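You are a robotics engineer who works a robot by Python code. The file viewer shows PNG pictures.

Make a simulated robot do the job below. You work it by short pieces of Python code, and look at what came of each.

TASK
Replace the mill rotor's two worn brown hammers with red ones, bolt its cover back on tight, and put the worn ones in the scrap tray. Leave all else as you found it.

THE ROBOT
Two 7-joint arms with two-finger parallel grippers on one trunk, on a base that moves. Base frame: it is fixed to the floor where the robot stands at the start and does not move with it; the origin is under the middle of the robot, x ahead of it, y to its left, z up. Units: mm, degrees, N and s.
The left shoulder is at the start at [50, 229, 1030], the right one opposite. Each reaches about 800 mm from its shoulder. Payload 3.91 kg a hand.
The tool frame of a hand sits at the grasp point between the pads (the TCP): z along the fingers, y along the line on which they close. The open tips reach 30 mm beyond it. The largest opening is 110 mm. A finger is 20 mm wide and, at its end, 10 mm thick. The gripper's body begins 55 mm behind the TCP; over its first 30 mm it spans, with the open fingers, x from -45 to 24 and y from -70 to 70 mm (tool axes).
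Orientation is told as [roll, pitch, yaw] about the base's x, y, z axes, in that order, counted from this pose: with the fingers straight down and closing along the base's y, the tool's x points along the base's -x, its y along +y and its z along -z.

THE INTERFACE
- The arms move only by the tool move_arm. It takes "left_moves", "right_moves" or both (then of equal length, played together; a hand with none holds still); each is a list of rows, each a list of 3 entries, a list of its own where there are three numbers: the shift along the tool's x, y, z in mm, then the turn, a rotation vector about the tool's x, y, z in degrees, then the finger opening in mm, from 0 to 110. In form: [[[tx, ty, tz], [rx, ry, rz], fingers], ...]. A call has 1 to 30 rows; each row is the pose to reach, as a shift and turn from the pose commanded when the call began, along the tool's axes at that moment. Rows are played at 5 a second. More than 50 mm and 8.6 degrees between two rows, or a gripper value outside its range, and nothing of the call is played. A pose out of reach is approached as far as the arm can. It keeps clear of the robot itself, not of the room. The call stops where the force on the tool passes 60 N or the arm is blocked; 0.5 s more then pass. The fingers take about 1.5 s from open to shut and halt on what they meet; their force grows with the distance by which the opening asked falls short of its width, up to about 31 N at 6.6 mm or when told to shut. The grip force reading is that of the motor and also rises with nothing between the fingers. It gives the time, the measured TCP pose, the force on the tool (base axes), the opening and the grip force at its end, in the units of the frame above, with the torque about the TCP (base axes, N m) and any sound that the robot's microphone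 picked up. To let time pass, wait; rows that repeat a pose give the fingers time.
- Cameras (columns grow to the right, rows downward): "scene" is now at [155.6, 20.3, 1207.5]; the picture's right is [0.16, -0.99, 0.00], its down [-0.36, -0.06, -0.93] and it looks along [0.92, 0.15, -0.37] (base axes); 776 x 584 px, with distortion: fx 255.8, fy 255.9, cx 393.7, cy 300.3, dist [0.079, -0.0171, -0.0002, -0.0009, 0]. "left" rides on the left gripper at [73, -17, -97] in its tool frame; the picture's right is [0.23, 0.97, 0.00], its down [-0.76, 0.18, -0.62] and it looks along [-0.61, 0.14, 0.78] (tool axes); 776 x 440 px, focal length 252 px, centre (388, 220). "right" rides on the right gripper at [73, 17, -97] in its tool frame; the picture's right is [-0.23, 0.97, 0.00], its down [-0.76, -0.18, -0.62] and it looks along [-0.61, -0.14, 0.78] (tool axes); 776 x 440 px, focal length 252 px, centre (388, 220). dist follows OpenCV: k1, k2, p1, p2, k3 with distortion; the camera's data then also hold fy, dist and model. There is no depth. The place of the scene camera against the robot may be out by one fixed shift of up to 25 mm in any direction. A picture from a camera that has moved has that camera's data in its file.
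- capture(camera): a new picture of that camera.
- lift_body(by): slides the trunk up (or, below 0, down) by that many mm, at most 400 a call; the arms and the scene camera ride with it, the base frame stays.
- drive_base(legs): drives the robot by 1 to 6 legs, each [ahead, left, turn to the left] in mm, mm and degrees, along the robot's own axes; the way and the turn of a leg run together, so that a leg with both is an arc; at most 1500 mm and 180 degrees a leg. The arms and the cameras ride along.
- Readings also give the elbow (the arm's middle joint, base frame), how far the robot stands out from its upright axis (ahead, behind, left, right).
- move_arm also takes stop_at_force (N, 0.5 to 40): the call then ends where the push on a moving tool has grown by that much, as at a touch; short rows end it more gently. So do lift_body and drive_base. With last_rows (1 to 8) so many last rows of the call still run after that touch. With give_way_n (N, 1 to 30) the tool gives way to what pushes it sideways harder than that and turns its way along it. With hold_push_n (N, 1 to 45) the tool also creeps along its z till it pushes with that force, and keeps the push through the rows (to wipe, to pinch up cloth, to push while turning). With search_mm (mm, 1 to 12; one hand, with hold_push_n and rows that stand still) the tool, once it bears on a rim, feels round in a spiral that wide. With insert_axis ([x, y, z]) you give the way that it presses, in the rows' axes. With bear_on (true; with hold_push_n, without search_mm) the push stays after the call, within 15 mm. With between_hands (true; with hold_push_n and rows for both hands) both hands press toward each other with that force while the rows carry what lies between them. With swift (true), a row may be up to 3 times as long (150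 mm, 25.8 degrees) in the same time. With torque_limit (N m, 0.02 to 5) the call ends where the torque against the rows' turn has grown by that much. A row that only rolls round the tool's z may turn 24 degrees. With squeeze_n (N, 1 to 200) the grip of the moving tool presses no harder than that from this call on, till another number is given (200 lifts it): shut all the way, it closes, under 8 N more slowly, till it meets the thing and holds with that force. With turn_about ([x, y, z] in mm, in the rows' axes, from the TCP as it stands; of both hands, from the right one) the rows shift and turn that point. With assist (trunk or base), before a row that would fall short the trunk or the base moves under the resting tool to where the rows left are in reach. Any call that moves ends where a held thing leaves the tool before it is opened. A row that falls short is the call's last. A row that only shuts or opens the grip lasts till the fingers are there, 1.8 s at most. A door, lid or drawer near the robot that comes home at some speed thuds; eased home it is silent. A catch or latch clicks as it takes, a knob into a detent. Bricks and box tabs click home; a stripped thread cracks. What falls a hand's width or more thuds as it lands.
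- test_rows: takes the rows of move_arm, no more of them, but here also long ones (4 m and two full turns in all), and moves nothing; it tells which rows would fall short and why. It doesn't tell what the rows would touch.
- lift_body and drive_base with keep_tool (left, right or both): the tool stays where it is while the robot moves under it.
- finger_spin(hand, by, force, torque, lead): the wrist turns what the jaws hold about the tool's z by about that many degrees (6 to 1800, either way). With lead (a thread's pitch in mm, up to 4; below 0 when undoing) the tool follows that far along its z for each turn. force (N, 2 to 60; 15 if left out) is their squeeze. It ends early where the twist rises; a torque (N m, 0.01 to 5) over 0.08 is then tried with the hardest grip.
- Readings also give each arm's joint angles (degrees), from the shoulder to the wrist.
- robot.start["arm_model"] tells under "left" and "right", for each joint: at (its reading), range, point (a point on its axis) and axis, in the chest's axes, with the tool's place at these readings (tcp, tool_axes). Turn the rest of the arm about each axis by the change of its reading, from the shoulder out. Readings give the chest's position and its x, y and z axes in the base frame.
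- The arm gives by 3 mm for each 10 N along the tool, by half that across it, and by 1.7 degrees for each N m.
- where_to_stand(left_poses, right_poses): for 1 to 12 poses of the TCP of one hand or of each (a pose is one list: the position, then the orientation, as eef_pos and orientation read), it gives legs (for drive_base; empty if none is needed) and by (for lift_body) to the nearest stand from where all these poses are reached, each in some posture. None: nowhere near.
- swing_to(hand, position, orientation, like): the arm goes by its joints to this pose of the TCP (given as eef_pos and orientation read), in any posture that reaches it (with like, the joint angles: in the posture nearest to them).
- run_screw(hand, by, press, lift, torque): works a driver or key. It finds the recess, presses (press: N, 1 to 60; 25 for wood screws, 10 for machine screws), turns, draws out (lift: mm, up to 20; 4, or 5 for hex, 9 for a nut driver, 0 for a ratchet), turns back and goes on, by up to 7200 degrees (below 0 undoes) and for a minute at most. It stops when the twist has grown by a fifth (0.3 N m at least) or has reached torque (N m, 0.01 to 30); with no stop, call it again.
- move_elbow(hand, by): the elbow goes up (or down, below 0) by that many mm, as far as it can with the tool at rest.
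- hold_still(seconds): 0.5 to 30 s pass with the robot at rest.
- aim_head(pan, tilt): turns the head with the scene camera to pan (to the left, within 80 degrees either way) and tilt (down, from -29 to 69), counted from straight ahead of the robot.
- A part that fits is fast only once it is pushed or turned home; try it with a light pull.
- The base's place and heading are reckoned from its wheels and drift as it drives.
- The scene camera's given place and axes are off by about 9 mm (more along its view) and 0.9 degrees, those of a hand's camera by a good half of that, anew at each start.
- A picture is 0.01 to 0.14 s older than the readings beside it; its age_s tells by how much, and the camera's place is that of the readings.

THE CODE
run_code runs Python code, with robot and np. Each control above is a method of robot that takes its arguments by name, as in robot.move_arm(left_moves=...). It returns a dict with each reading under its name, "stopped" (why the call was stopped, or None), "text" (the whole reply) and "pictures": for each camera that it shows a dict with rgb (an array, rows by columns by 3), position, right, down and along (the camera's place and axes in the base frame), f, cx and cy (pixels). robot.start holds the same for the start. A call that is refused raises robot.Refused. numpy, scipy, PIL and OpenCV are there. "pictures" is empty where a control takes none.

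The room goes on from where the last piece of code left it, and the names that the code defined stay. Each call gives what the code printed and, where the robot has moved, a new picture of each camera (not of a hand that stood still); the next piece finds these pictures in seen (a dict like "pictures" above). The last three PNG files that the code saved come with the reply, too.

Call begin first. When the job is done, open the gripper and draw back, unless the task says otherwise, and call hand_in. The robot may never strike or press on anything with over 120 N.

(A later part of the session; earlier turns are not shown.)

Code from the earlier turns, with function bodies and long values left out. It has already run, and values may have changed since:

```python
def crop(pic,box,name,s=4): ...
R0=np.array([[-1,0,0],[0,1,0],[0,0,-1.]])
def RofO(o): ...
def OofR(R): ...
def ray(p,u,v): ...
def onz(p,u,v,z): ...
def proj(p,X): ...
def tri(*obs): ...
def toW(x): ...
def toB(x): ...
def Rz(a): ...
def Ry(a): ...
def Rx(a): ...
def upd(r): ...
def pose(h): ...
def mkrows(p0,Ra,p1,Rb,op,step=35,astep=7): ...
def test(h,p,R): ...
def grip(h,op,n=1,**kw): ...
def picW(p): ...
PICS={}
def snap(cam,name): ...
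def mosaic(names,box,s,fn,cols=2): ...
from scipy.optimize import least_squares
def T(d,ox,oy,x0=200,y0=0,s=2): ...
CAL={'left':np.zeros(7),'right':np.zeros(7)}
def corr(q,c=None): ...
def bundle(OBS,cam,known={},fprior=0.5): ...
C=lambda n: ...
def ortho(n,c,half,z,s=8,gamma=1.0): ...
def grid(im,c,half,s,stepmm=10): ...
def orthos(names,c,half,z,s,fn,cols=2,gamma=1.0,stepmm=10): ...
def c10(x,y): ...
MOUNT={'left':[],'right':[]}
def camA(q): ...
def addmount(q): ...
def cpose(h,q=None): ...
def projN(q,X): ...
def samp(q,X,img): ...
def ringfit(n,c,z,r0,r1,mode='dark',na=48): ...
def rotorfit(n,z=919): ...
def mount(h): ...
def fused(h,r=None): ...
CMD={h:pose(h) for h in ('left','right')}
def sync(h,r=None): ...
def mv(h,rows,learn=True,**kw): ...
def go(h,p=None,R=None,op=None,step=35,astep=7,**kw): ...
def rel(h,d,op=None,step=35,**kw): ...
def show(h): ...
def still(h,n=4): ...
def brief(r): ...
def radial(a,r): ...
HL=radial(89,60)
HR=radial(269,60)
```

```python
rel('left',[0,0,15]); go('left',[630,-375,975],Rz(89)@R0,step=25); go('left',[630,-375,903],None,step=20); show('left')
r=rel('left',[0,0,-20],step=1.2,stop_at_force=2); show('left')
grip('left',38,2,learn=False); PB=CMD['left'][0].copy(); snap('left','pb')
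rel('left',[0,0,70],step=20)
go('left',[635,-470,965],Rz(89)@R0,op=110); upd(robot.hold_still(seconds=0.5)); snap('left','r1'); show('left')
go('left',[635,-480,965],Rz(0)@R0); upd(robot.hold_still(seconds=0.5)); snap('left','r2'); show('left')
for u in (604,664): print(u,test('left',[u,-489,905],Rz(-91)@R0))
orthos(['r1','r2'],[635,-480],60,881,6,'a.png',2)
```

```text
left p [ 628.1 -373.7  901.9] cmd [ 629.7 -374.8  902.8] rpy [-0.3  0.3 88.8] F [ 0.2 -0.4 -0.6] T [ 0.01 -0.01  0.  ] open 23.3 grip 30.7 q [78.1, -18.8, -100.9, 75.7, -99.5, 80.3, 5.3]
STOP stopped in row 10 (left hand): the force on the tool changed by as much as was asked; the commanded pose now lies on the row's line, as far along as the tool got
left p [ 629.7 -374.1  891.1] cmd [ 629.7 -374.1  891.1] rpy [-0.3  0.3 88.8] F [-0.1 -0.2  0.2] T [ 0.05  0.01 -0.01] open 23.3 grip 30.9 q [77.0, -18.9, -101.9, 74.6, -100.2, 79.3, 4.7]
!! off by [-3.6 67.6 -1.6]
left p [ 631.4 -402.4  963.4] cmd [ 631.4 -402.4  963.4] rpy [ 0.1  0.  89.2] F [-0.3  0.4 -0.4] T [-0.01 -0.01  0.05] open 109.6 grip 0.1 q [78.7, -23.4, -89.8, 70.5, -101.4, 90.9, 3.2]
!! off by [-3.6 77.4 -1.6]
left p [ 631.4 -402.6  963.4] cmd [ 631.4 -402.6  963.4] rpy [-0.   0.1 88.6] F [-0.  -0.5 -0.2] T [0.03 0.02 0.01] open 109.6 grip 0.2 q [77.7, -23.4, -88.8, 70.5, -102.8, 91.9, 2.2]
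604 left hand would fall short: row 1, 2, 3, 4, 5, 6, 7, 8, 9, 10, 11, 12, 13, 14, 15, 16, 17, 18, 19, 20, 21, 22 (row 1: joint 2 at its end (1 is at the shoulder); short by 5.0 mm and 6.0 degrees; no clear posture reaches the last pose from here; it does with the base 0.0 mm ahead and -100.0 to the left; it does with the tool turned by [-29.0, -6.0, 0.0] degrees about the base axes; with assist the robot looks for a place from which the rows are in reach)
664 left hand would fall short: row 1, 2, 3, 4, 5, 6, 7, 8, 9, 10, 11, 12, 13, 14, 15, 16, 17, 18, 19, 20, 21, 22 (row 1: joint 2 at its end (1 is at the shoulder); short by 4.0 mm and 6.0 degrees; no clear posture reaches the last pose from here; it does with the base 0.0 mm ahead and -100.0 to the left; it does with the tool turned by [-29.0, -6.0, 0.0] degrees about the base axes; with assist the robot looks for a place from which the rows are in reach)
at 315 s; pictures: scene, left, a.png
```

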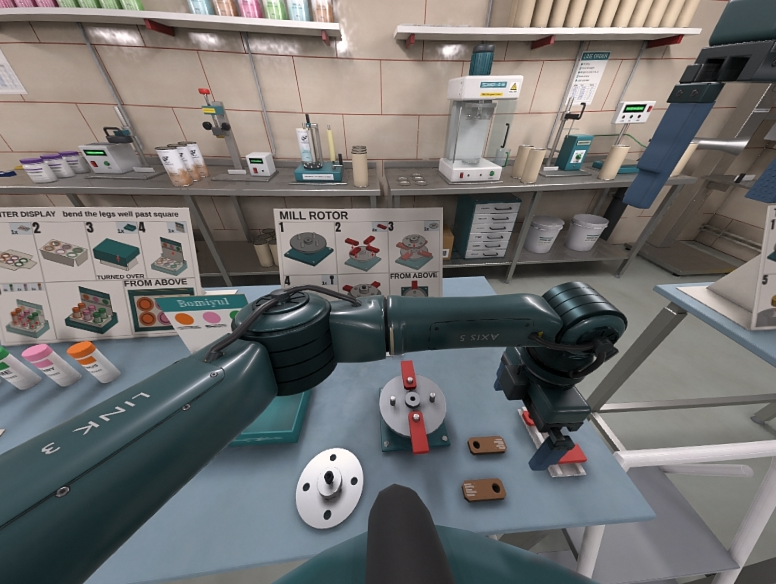

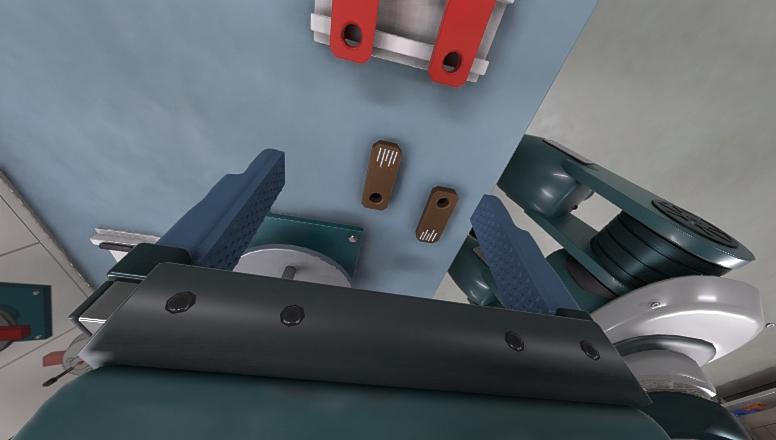

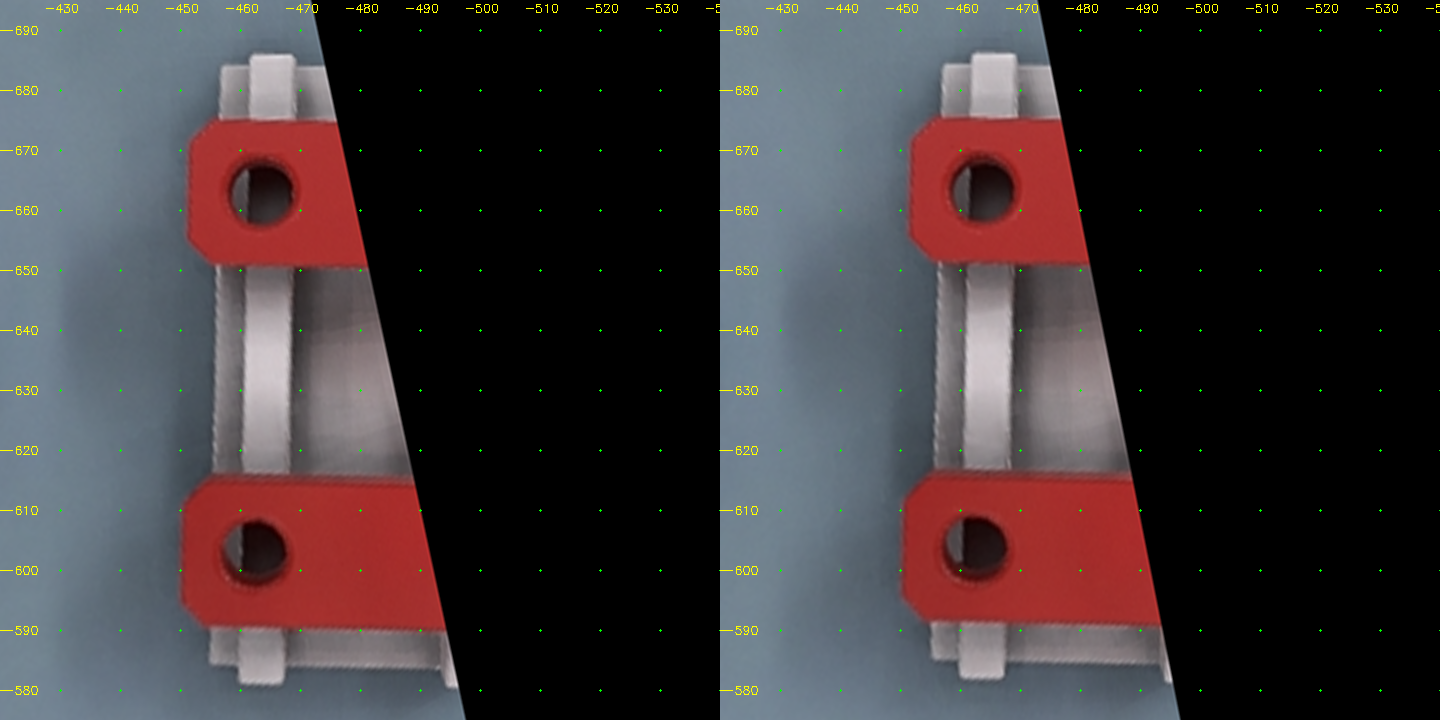

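```python
r=mv('left',[[[0,0,-20],[0,0,0],110],[[0,0,-40],[0,0,0],110]]); brief(r); show('left')
r=mv('left',[[[-30,0,0],[0,0,0],110],[[-60,0,0],[0,0,0],110]]); brief(r); show('left')
```

```text
['t: 316.1', "left joints allow a turn about the tool's z of: [170.0, -170.0]"]
left p [ 631.8 -400.3 1003.8] cmd [ 631.6 -401.4 1003.6] rpy [-0.1  0.1 88.4] F [-0.7 -0.3 -0.3] T [-0.03 -0.02  0.01] open 109.6 grip 0.0 q [81.7, -23.4, -84.8, 71.8, -100.0, 95.5, 3.0]
['t: 317.0', "left joints allow a turn about the tool's z of: [170.0, -170.0]"]
left p [ 634.7 -344.1 1004.8] cmd [ 633.7 -342.3 1003.9] rpy [-0.1  0.2 88.5] F [ 0.4  0.5 -0.4] T [ 0.    0.01 -0.01] open 109.6 grip 0.1 q [81.3, -12.2, -84.6, 86.9, -99.1, 96.5, 6.8]
at 317 s; pictures: scene, left
```

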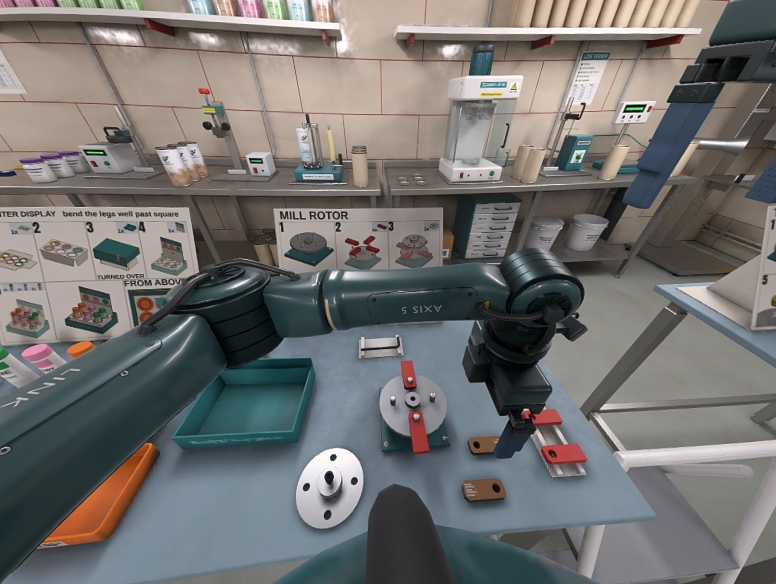

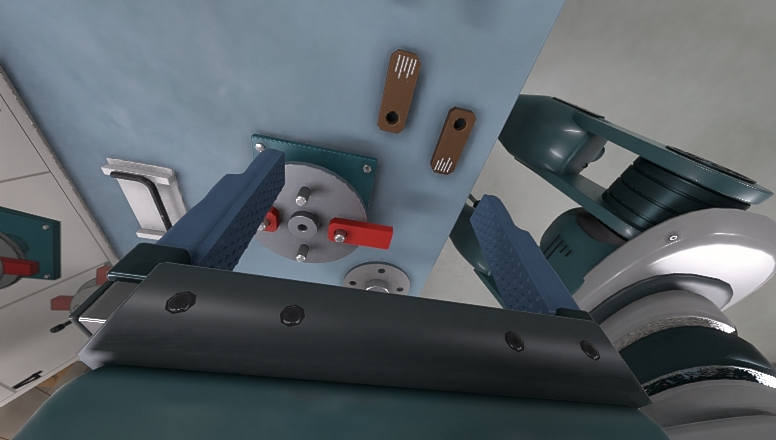

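```python
go('left',[680,-200,1080],Rz(60)@R0); go('left',[700,120,1100],Rz(30)@R0); show('left')
sync('right'); MOUNT['right']=[]
print(test('right',[693,-250,1000],R0))
go('right',[693,-330,1100],R0); 
views={'q1':([693,-250,1000],Rz(0)@R0),'q1b':([720,-240,1050],Rz(0)@R0),'q2':([693,-250,1000],Rz(-90)@R0),'q2b':([693,-250,975],Rz(-90)@R0),'q3':([693,-250,1000],Rz(-180)@R0),'q3b':([680,-240,975],Rz(-180)@R0),'q4':([696,-248,985],Rz(-240)@R0)}
for n,(p,R) in views.items():
    t=test('right',p,R)
    if 'every' not in t: print(n,t); continue
    r=go('right',p,R); upd(robot.hold_still(seconds=0.5)); show('right'); addmount(snap('right',n))
    if r['stopped']: break
mosaic(['q1','q1b','q2','q2b','q3','q3b'],(240,0,540,240),2,'a.png',2)
```

```text
!! off by [ 4.  -1.2 -1.4]
!! off by [-5.2  1.8  2.6]
left p [ 694.8  121.8 1102.6] cmd [ 694.8  121.8 1102.6] rpy [ 0.1 -0.3 30.4] F [0.3 0.4 0.3] T [-0.01  0.    0.01] open 109.6 grip 0.0 q [86.6, 69.8, -71.0, 117.5, -83.9, 104.6, -101.1]
every row is in reach
right p [ 693.1 -250.7 1001.7] cmd [ 693.  -250.2 1000.6] rpy [-0.1  0.1 -0.1] F [-0.1  0.3  0.5] T [ 0.01 -0.01  0.02] open 110.2 grip 0.1 q [109.0, 23.3, -115.7, 112.4, -79.8, 67.3, -96.9]
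right p [ 721.9 -237.6 1049.7] cmd [ 720.5 -239.4 1049.9] rpy [ 0.   0.  -0.1] F [-0.3 -0.3 -0.7] T [0.   0.02 0.01] open 110.2 grip 0.0 q [111.6, 21.7, -110.8, 104.6, -73.1, 73.6, -103.2]
right p [ 695.5 -249.8 1001.2] cmd [ 693.5 -250.  1000.2] rpy [  0.   -0.1 -90.2] F [ 0.2 -0.7 -0.4] T [-0.02  0.01  0.01] open 110.2 grip 0.1 q [116.0, 19.5, -123.6, 111.9, -73.5, 59.9, -9.5]
right p [ 693.5 -250.2  974.9] cmd [ 693.1 -250.   975. ] rpy [  0.    0.  -90.2] F [ 0.   0.6 -0.6] T [ 0.02 -0.   -0.01] open 110.2 grip 0.1 q [113.2, 18.5, -125.6, 111.7, -77.0, 57.3, -7.7]
right p [ 694.2 -251.   999.5] cmd [ 693.2 -250.2  999.9] rpy [-1.000e-01  0.000e+00  1.799e+02] F [-0.7 -0.  -0.3] T [ 0.02 -0.    0.  ] open 110.2 grip 0.0 q [121.8, 15.5, -130.3, 112.2, -67.7, 52.9, 77.6]
right p [ 681.2 -238.5  974. ] cmd [ 680.2 -239.7  974.8] rpy [   0.     0.  -179.8] F [0.6 0.6 0.7] T [-0.03  0.02 -0.01] open 110.2 grip 0.0 q [119.6, 12.2, -131.7, 113.3, -71.1, 49.2, 82.7]
right p [ 697.2 -247.7  984.1] cmd [ 696.2 -247.9  984.8] rpy [ -0.2   0.  119.9] F [ 0.1 -0.5  0.1] T [-0.01  0.02  0.01] open 110.2 grip 0.1 q [120.3, 13.8, -132.0, 111.1, -69.0, 50.6, 138.4]
at 338 s; pictures: scene, right, left, a.png
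```

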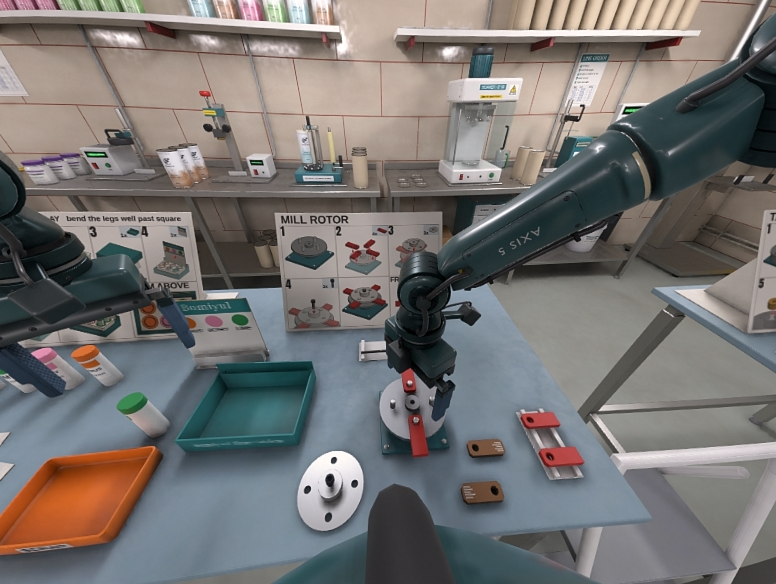

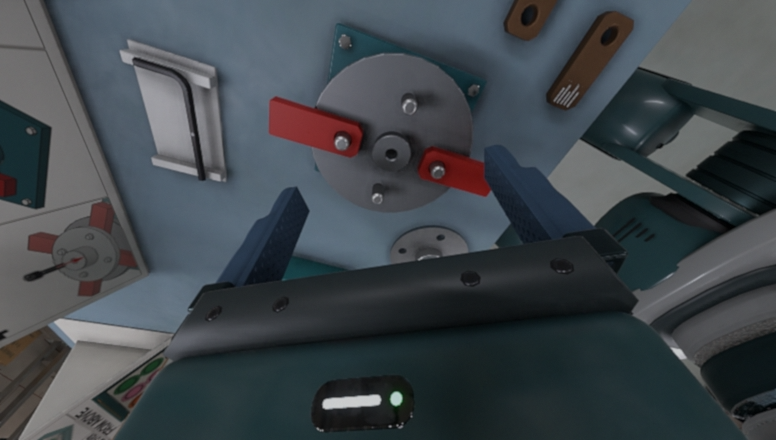

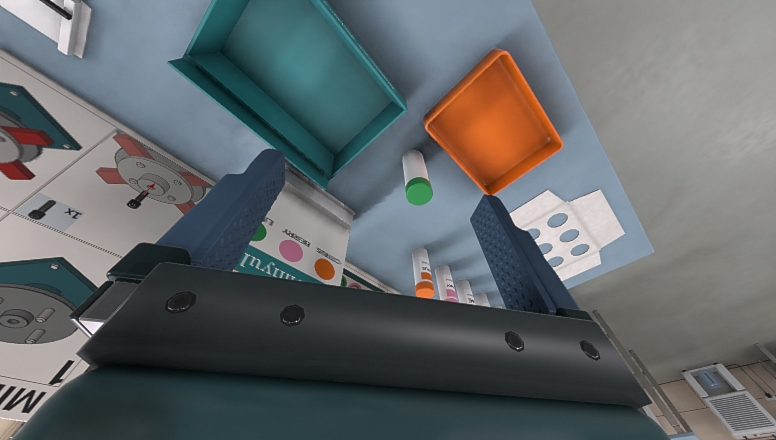

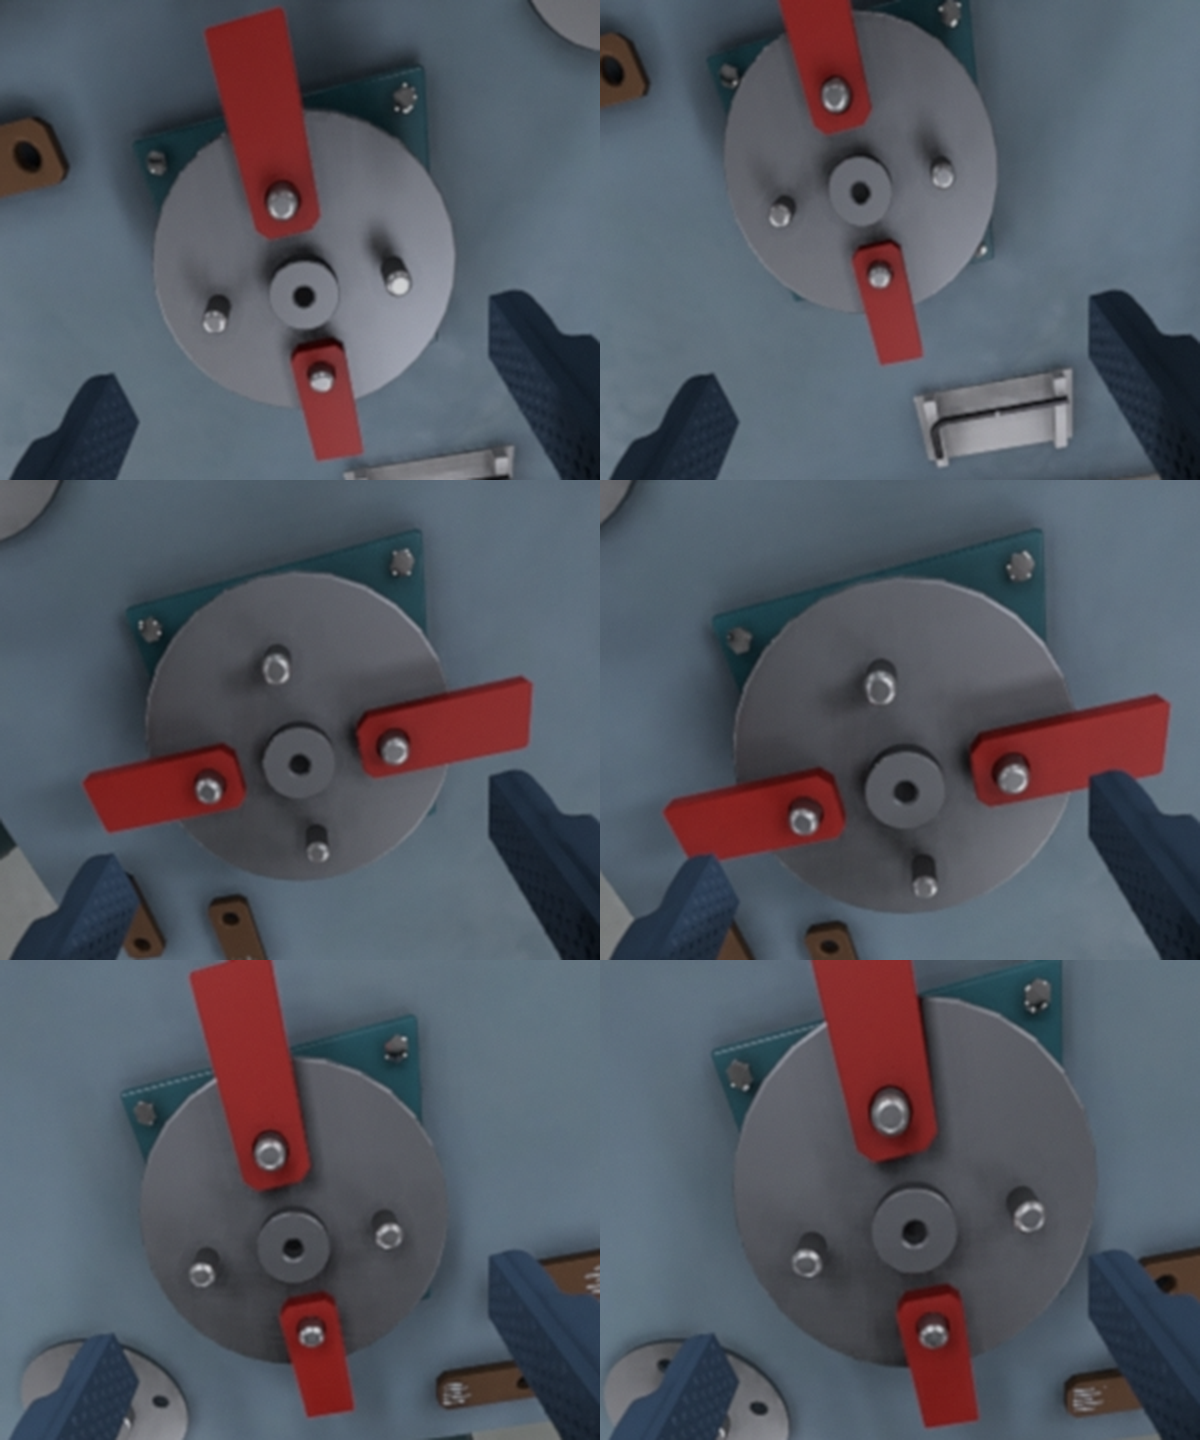

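```python
OR={'q1':T(dict(N=(282,204),R=(215,323),L=(399,285),F=(322,382),H=(304,296),NR=(157,163),NL=(405,98)),0,0,240),
'q1b':T(dict(N=(835,96),R=(780,213),L=(942,175),F=(879,277),H=(860,192),NR=(729,76),NL=(950,12)),600,0,240),
'q2':T(dict(L=(276,670),N=(209,791),F=(395,750),R=(318,852),H=(299,764),NL=(150,629),FL=(402,563)),0,480,240),
'q2b':T(dict(L=(880,689),N=(804,822),F=(1013,779),R=(925,887),H=(905,792),NL=(739,640),FL=(1020,566)),600,480,240),
'q3':T(dict(F=(270,1154),L=(202,1275),R=(389,1236),N=(312,1336),H=(294,1247),FL=(146,1113),FR=(396,1048)),0,960,240),
'q3b':T(dict(F=(890,1113),L=(807,1264),R=(1029,1217),N=(933,1337),H=(914,1232),FL=(739,1076),FR=(1037,995)),600,960,240),
'q4':dict(R=(409.5,105),F=(341.5,143.5),N=(437.5,172),L=(377.5,198),H=(392,154),FR=(345.5,41.5),NR=(474,90.5))}
CAL['right'],PR=bundle(OR,'right',fprior=0.1)
print(np.mean([PR[k] for k in 'NFLR'],0))
go('right',[690,-380,1000],Rz(-170)@R0); 
for n,(p,R) in {'s1':([635,-480,960],Rz(-180)@R0),'s2':([635,-475,960],Rz(-91)@R0)}.items():
    t=test('right',p,R)
    if 'every' not in t: print(n,t); continue
    r=go('right',p,R); upd(robot.hold_still(seconds=0.5)); show('right'); addmount(snap('right',n))
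orthos(['s1','s2'],[635,-480],60,881,6,'a.png',2)
```

```text
cal [-1.25 -2.39 -5.21 -0.9   0.26 -0.5  -0.  ] rms 0.97
q1 [-0.5  -0.47] [0.33 0.51]
q1b [0.18 0.74] [0.4  0.69]
q2 [ 0.08 -0.63] [0.27 0.26]
q2b [-0.21  1.07] [0.15 0.65]
q3 [-0.55 -0.32] [0.41 0.27]
q3b [ 0.12 -0.81] [0.08 0.55]
q4 [1.9  1.33] [0.78 1.16]
F [ 732.36 -248.47  916.22]
FL [ 746.92 -197.16  866.98]
FR [ 746.73 -300.06  864.86]
H [ 695.99 -248.34  909.47]
L [ 696.01 -212.    917.45]
N [ 659.57 -248.09  916.56]
NL [ 644.91 -196.65  865.57]
NR [ 644.88 -299.6   863.84]
R [ 696.   -284.51  917.18]
[ 695.98594028 -248.26590572  916.85378202]
right p [ 633.7 -479.3  958.5] cmd [ 634.8 -479.9  959.8] rpy [ -0.2   0.3 180. ] F [ 0.5 -1.   0.1] T [-0.03 -0.   -0.01] open 110.2 grip 0.0 q [107.9, 73.8, -125.1, 131.2, -98.3, 73.1, 56.8]
right p [ 636.1 -474.3  960.6] cmd [ 635.2 -474.9  960.1] rpy [ -0.1   0.1 -90.6] F [-0.2 -0.3  0.8] T [-0.03 -0.01  0.01] open 110.2 grip 0.1 q [104.8, 72.9, -121.5, 130.7, -98.0, 74.1, -31.8]
at 346 s; pictures: scene, right, a.png
```

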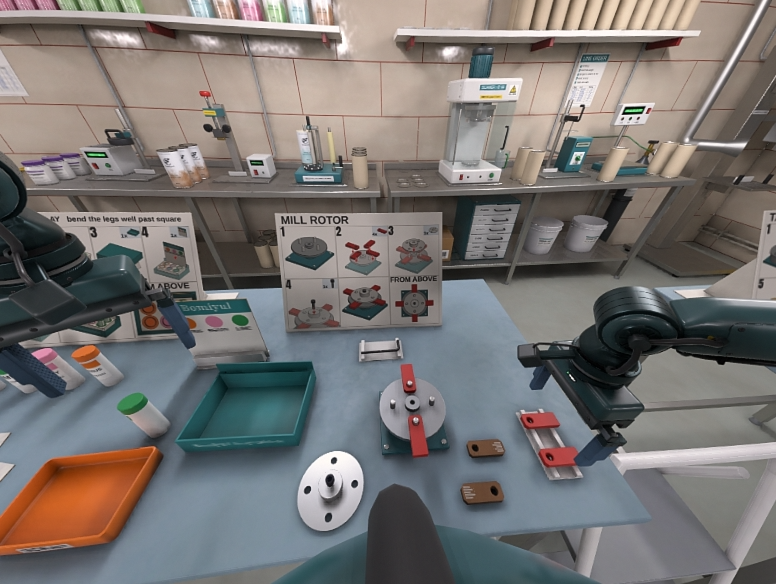

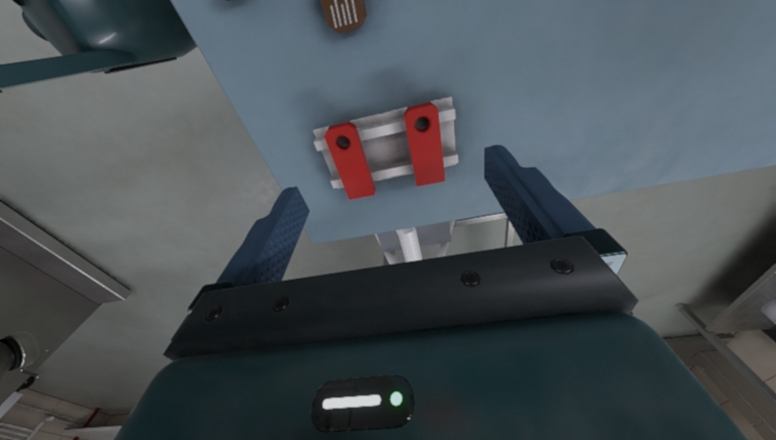

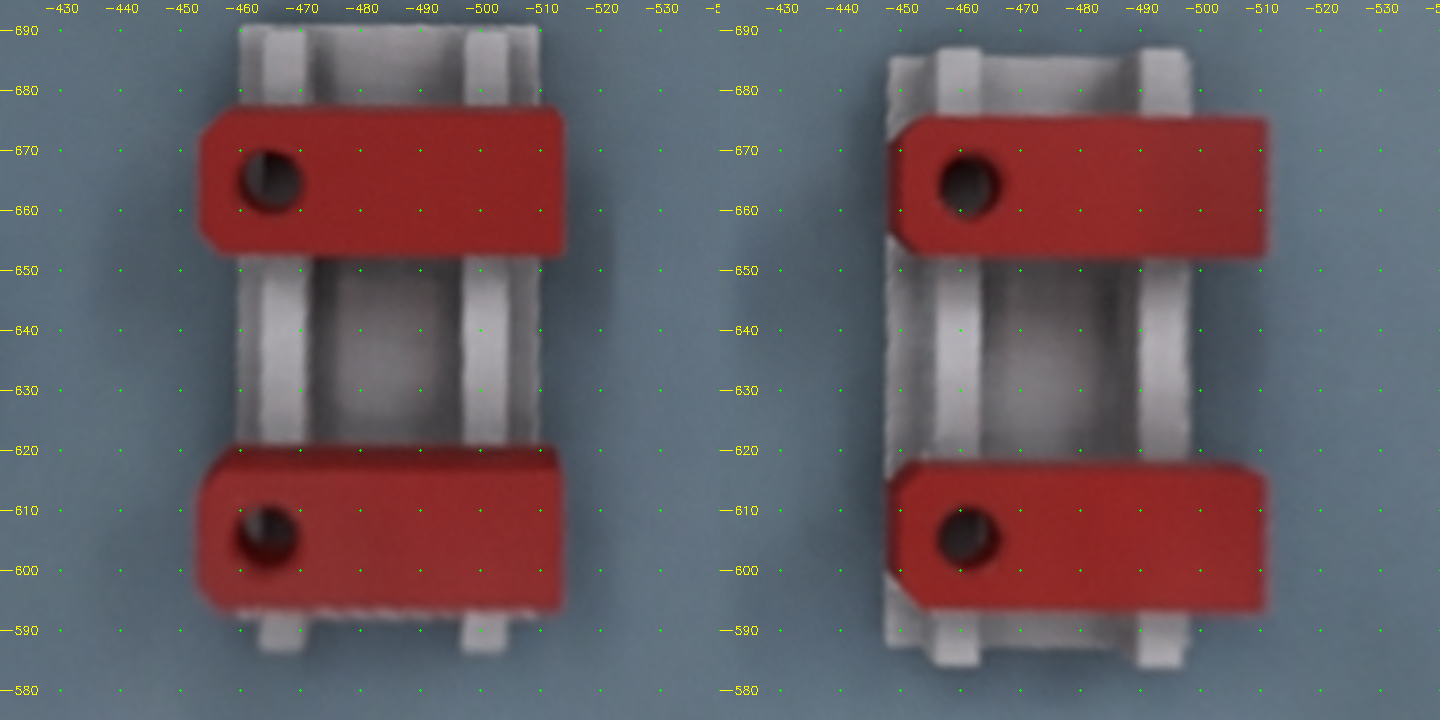

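```python
RC2=np.array([696.0,-248.3])
KN={k:np.array([*(RC2+36.5*np.array([np.cos(np.radians(a-0.7)),np.sin(np.radians(a-0.7))])),921.8]) for k,a in dict(F=0,L=90,N=180,R=270).items()}
KN['H']=np.array([*RC2,914.3])
CAL['right'],PR=bundle(OR,'right',known=KN,fprior=0.1)
s1,s2,r1=C('s1'),C('s2'),C('r1')
def holefit(n,c,z,r0=4.0,r1=8.0):
    q=C(n); g=q['rgb'][...,0].astype(float); c=np.array(c[:2],float); na=48
    for it in range(3):
        a=np.linspace(0,2*np.pi,na,endpoint=False); rr=np.linspace(r0,r1,60)
        X=np.stack([c[0]+np.cos(a)[:,None]*rr,c[1]+np.sin(a)[:,None]*rr,np.full((na,60),z)],-1)
        I=samp(q,X,g); k=np.gradient(I,axis=1).argmax(1); P=X[np.arange(na),k,:2]
        s=least_squares(lambda x:np.linalg.norm(P-x[:2],axis=1)-x[2],[*c,(r0+r1)/2],loss='cauchy',f_scale=0.25); c=s.x[:2]
    return s.x
for n in ('s1','s2','r1','r2'):
    print(n,holefit(n,[664,-464],880).round(1),holefit(n,[604,-463],880).round(1))
orthos(['s1','s2'],[635,-480],60,880,6,'a.png',2)
```

```text
cal [-0.64  0.47 -9.75 -1.02 -0.04 -0.16 -0.01] rms 0.96
q1 [-0.42 -0.55] [0.33 0.54]
q1b [0.07 0.85] [0.49 0.63]
q2 [ 0.14 -0.67] [0.32 0.33]
q2b [-0.15  1.04] [0.21 0.59]
q3 [-0.48 -0.38] [0.41 0.29]
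q3b [-0.   -0.87] [0.15 0.61]
q4 [1.92 1.23] [0.78 1.02]
FL [ 747.37 -197.51  871.94]
FR [ 746.44 -300.47  870.49]
NL [ 645.24 -196.19  870.82]
NR [ 644.43 -299.24  868.99]
s1 [ 663.1 -464.1    5.5] [ 601.8 -463.2    5.3]
s2 [ 664.3 -464.1    5.4] [ 603.5 -463.4    5.4]
r1 [ 662.9 -463.3    5.5] [ 602.4 -462.2    5.5]
r2 [ 663.3 -463.5    5.4] [ 603.2 -462.3    5.5]
at 346 s; pictures: a.png
```

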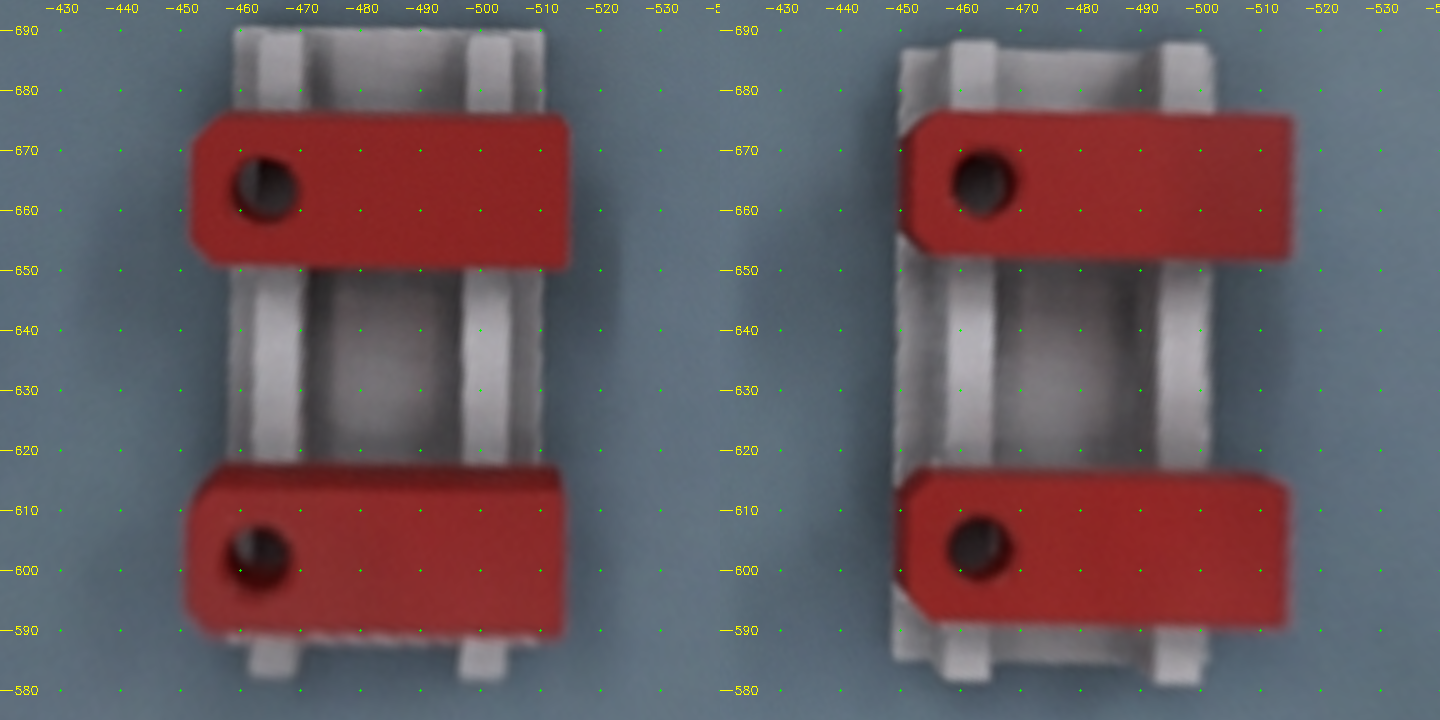

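```python
G1=np.array([663.1,-487.3]); G2=np.array([602.6,-486.4])
go('right',[*G1,935],Rz(-91)@R0,op=40); grip('right',40); go('right',[*G1,918],Rz(-91)@R0,step=5); show('right'); snap('right','t')
r=go('right',[*G1,895],None,step=1,stop_at_force=2); show('right'); snap('right','t2')
mosaic(['t','t2'],(310,90,470,250),4,'a.png')
```

```text
right p [ 661.6 -486.8  916.6] cmd [ 662.8 -487.2  917.8] rpy [  0.    0.1 -90.9] F [ 1.2  0.7 -0.1] T [ 0.03 -0.02  0.04] open 40.4 grip 0.0 q [98.4, 69.0, -122.7, 122.4, -101.3, 67.4, -34.5]
STOP stopped in row 18 (right hand): the force on the tool changed by as much as was asked; the commanded pose now lies on the row's line, as far along as the tool got
right p [ 663.7 -488.1  901.5] cmd [ 663.7 -488.1  901.5] rpy [  0.1   0.1 -90.9] F [-0.4 -1.  -0.2] T [ 0.03 -0.01  0.02] open 40.4 grip 0.1 q [96.1, 67.9, -123.1, 120.8, -102.9, 65.3, -34.3]
at 352 s; pictures: scene, right, a.png
```

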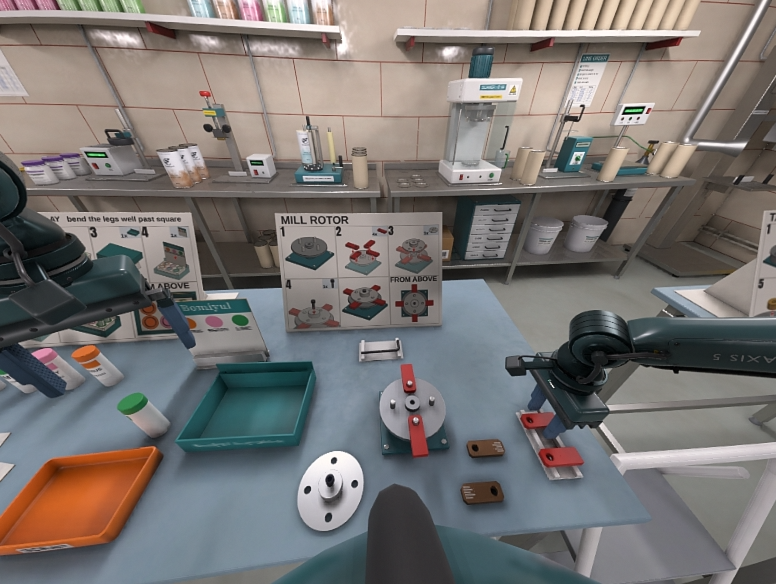

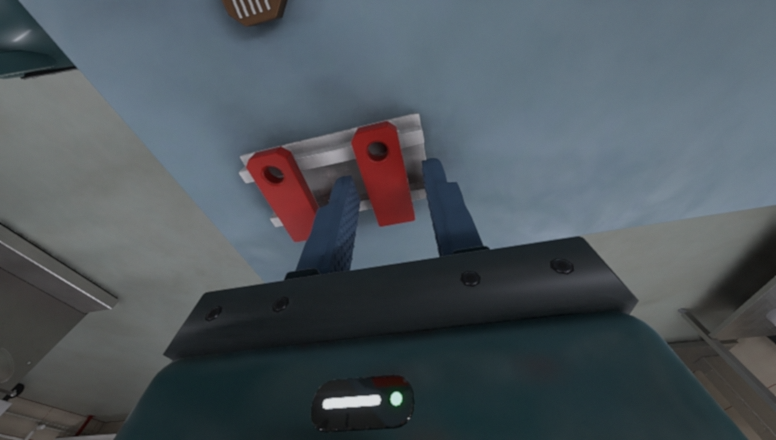

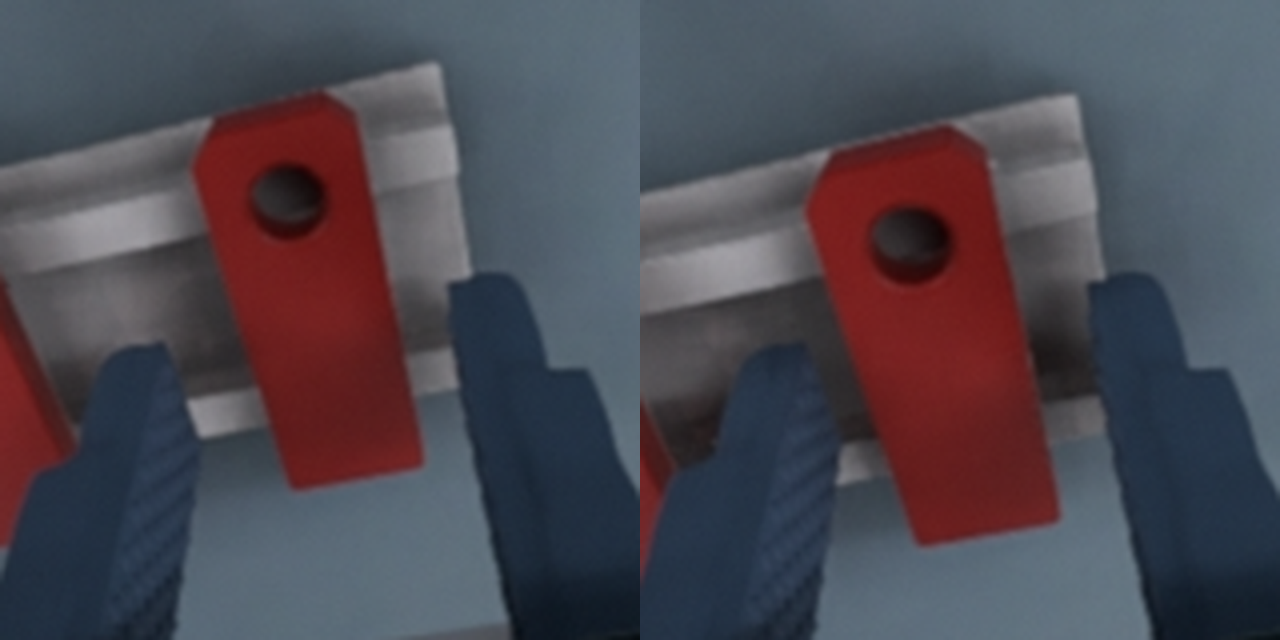

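```python
def toolpt(n,u,v,tz):
    q=C(n); h=q['cam']; m,M=mount(h); R=camA(PICS[n])@M.T; p=PICS[n]['position']-R@m
    o,d=ray(q,u,v); o=R.T@(o-p); d=R.T@d; return o+d*(tz-o[2])/d[2]
def hole_in_tool(n,guess,tz=23.4):
    h=PICS[n]['cam']; m,M=mount(h); R=camA(PICS[n])@M.T; p=PICS[n]['position']-R@m
    X=p+R@np.array([*guess,tz]); x=holefit(n,X,X[2]); return (R.T@(np.array([x[0],x[1],X[2]])-p)),x[2]
rel('right',[0,0,1.5]); go('right',[*G1,902.9],Rz(-91)@R0); show('right')
grip('right',0,2,learn=False); show('right'); print(still('right'))
rel('right',[0,0,12],step=2); rel('right',[0,0,55],step=15); snap('right','k1'); print(hole_in_tool('k1',[23.5,0]))
HR2=np.array([*(KN['R'][:2]+23.5*np.array([np.cos(np.radians(269)),np.sin(np.radians(269))]))])
go('right',[*HR2,970],Rz(-91)@R0,step=25); go('right',[*HR2,960],Rz(-91)@R0); go('right',[*HR2,958],Rz(-91)@R0); show('right'); snap('right','k2'); print(hole_in_tool('k2',[23.5,0]))
crop(PICS['k2'],(240,0,540,240),'a.png',4)
```

```text
right p [ 662.8 -486.7  903.8] cmd [ 663.  -487.1  903.2] rpy [  0.1   0.1 -90.9] F [0.  0.6 0.3] T [-0.    0.03  0.02] open 40.4 grip 0.0 q [96.3, 68.1, -123.0, 121.3, -103.0, 65.5, -33.9]
right p [ 663.1 -486.5  903.8] cmd [ 663.  -487.1  903.2] rpy [ -0.4   0.1 -90.9] F [-0.1 -0.6 -0.2] T [-0.02 -0.03 -0.02] open 23.3 grip 31.5 q [96.2, 67.9, -122.9, 120.9, -102.3, 65.7, -34.3]
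(array([0.34488317, 1.04931197, 0.4       ]), array([-0.01649223, -0.02698159,  0.03      ]))
(array([23.13402964,  0.4747174 , 23.39721516]), np.float64(6.188784501204015))
right p [ 696.3 -307.2  956.8] cmd [ 695.3 -308.1  957.8] rpy [  0.1  -0.1 -90.9] F [-0.1  0.9 -1.3] T [-0.   -0.01  0.04] open 23.3 grip 31.2 q [97.6, 35.4, -112.4, 115.5, -92.2, 71.2, -10.0]
(array([22.65746096,  0.75676981, 23.40369262]), np.float64(5.875143440015321))
at 361 s; pictures: scene, right, a.png
```

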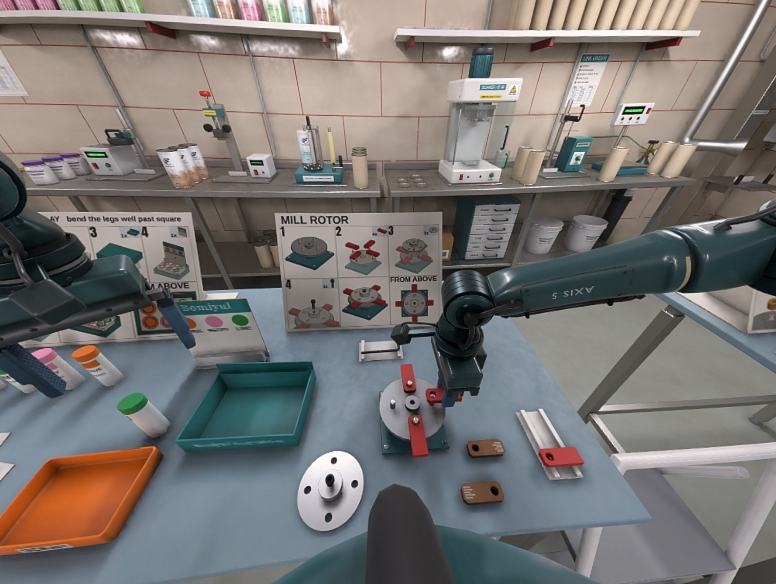

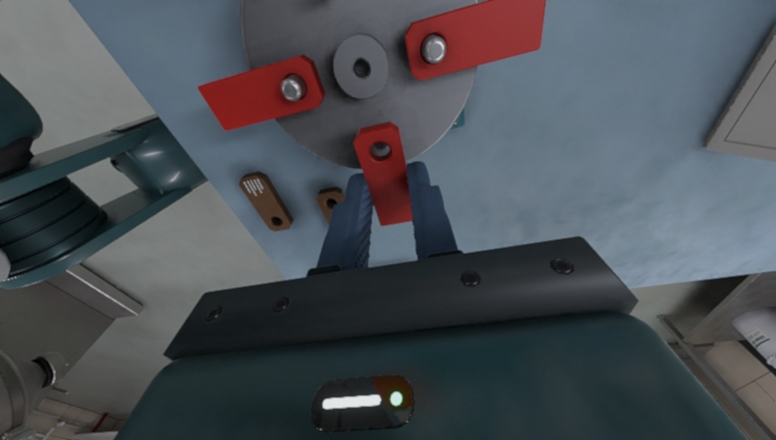

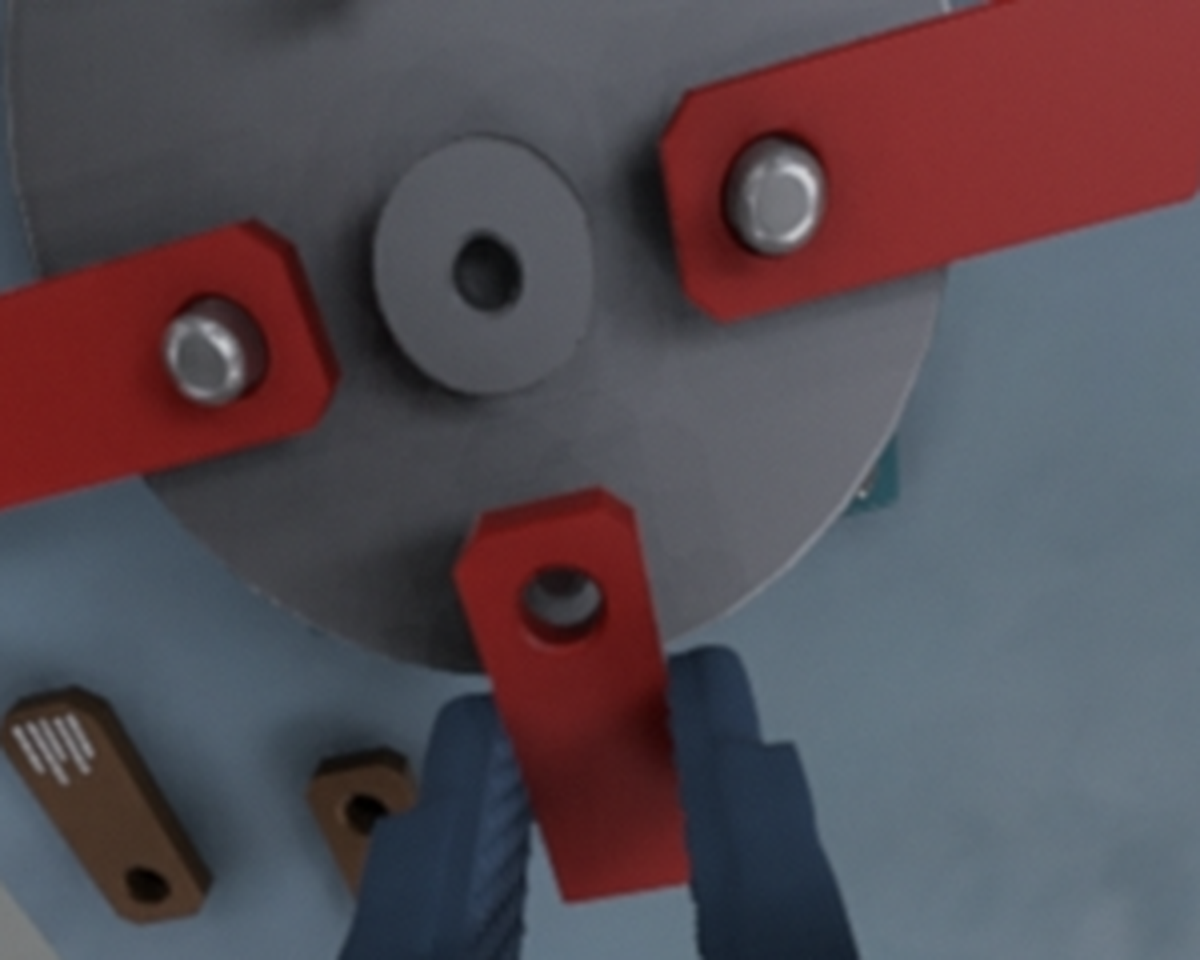

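```python
q=C('k2')
N_=onz(q,290.25,89.75,921.8);F_=onz(q,433.75,50.25,921.8);H_=onz(q,362,67.75,914.3)
print(N_,F_,H_,np.linalg.norm(N_-F_))
c=(N_+F_)/2; e=(F_-N_)/np.linalg.norm(F_-N_); pinR=c+36.5*np.array([e[1],-e[0],0])
hz=CMD['right'][0][2]-23.4; hh=onz(q,240+563/4,608/4,hz); x=holefit('k2',hh,hz)
print(pinR,hh,x)
d=pinR[:2]-(hh[:2]+x[:2])/2; print(d)
rel('right',[d[0],d[1],-3],learn=False); show('right')
r=rel('right',[0,0,-21],step=1,stop_at_force=4,learn=False); show('right'); print(still('right')); snap('right','t')
crop(PICS['t'],(280,40,500,240),'a.png',4)
```

```text
[ 659.42866542 -246.37836358  921.8       ] [ 732.00105088 -247.18201093  921.8       ] [ 696.66429465 -246.83010482  914.3       ] 72.5768350194807
[ 695.31069161 -283.27794951  921.8       ] [ 697.01018116 -284.15631023  934.4       ] [ 697.09232164 -283.88109097    5.82423471]
[-1.74055979  0.74075109]
right p [ 694.6 -306.   953.9] cmd [ 693.6 -307.4  954.8] rpy [  0.   -0.1 -90.9] F [-0.4 -0.5 -1.1] T [-0.03  0.04 -0.01] open 23.3 grip 30.9 q [97.3, 35.2, -112.6, 115.5, -92.6, 71.0, -9.7]
STOP stopped in row 21 (right hand): the force on the tool changed by as much as was asked; the commanded pose now lies on the row's line, as far along as the tool got
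right p [ 694.  -307.6  936. ] cmd [ 694.  -307.6  936. ] rpy [  0.1   0.  -91. ] F [0.4 0.7 0.7] T [ 0.03  0.   -0.05] open 23.3 grip 30.7 q [95.3, 34.8, -113.5, 114.7, -94.8, 69.6, -9.4]
(array([0.25490274, 0.65956394, 0.2       ]), array([0.02623593, 0.02473208, 0.        ]))
at 367 s; pictures: scene, right, a.png
```

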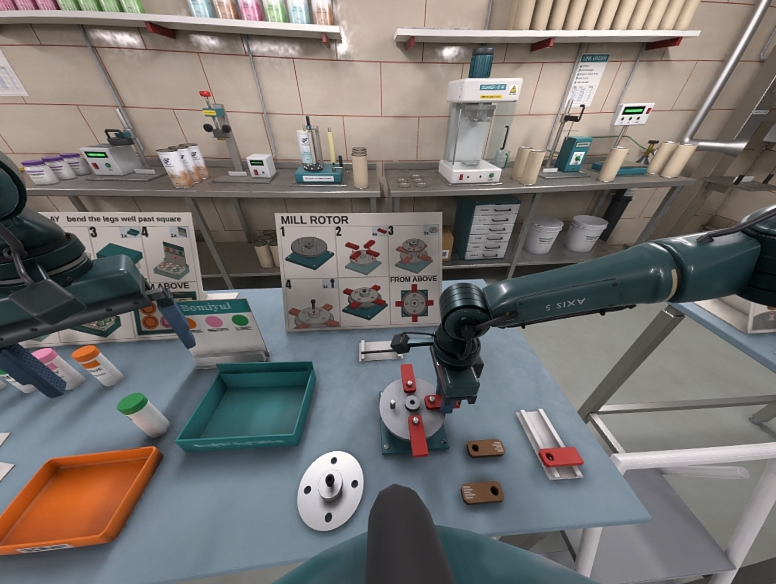

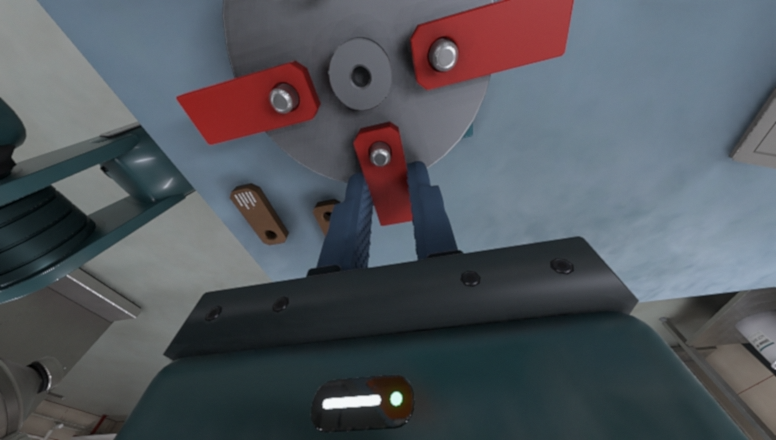

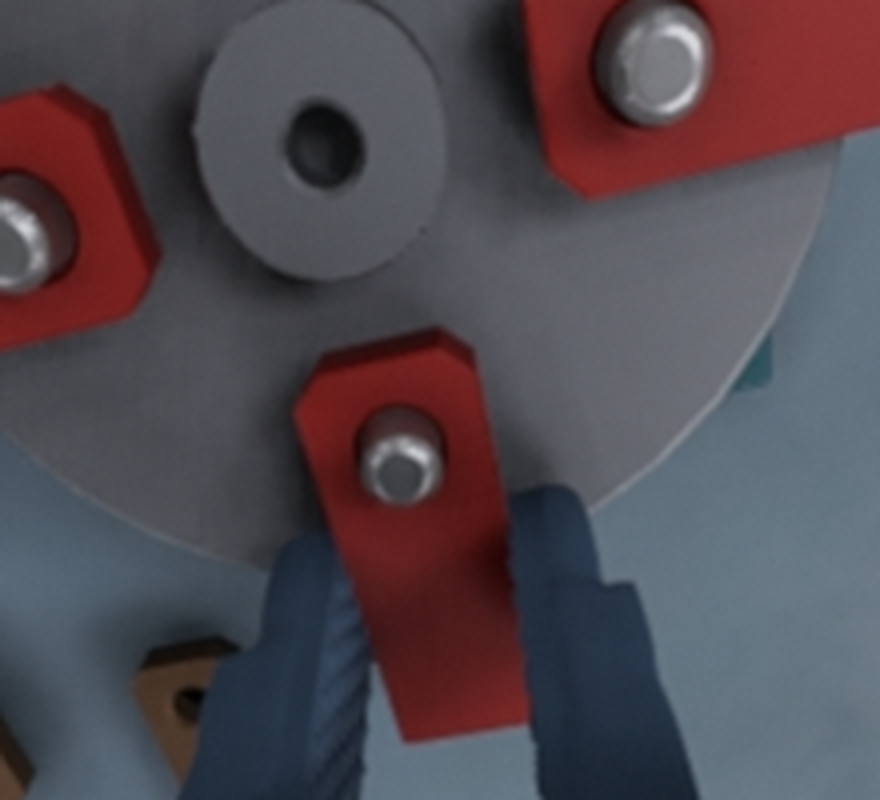

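```python
grip('right',40,2,learn=False); rel('right',[0,0,45],step=12)
go('right',[620,-440,975],Rz(-180)@R0); show('right')
t=test('right',[*G2,930],Rz(-271)@R0); print(t)
if 'every' in t:
    go('right',[*G2,935],Rz(-271)@R0); go('right',[*G2,918],Rz(-271)@R0,step=5); show('right'); snap('right','t')
    print(holefit('t',[603,-463],879.5))
    r=go('right',[*G2,903],Rz(-271)@R0,step=2,stop_at_force=2); go('right',[*G2,903],Rz(-271)@R0); show('right'); snap('right','t2')
    print(holefit('t2',[603,-463],879.5))
    mosaic(['t','t2'],(310,110,470,270),4,'a.png')
```

```text
right p [ 619.7 -439.4  975. ] cmd [ 619.9 -439.8  975. ] rpy [ 1.000e-01 -1.000e-01  1.796e+02] F [ 0.9  0.4 -0.4] T [ 0.02  0.01 -0.01] open 40.0 grip 0.1 q [102.4, 68.8, -116.0, 136.0, -97.2, 76.8, 67.2]
every row is in reach
right p [ 602.8 -487.7  918.4] cmd [ 602.6 -486.7  918.1] rpy [ 0.3  0.1 88.9] F [0.6 0.1 0.3] T [0.01 0.01 0.01] open 40.0 grip 0.1 q [87.8, 78.3, -114.6, 133.5, -109.3, 71.5, 149.5]
[ 604.5515993  -461.26094739    5.65663294]
right p [ 602.8 -485.6  903.3] cmd [ 602.6 -486.3  903. ] rpy [-0.3  0.1 88.9] F [ 0.4 -0.4  1. ] T [-0.03 -0.01  0.  ] open 40.0 grip 0.0 q [85.5, 77.1, -115.4, 132.7, -112.2, 69.3, 150.9]
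[ 605.79126277 -460.94886042    5.57626485]
at 379 s; pictures: scene, right, a.png
```

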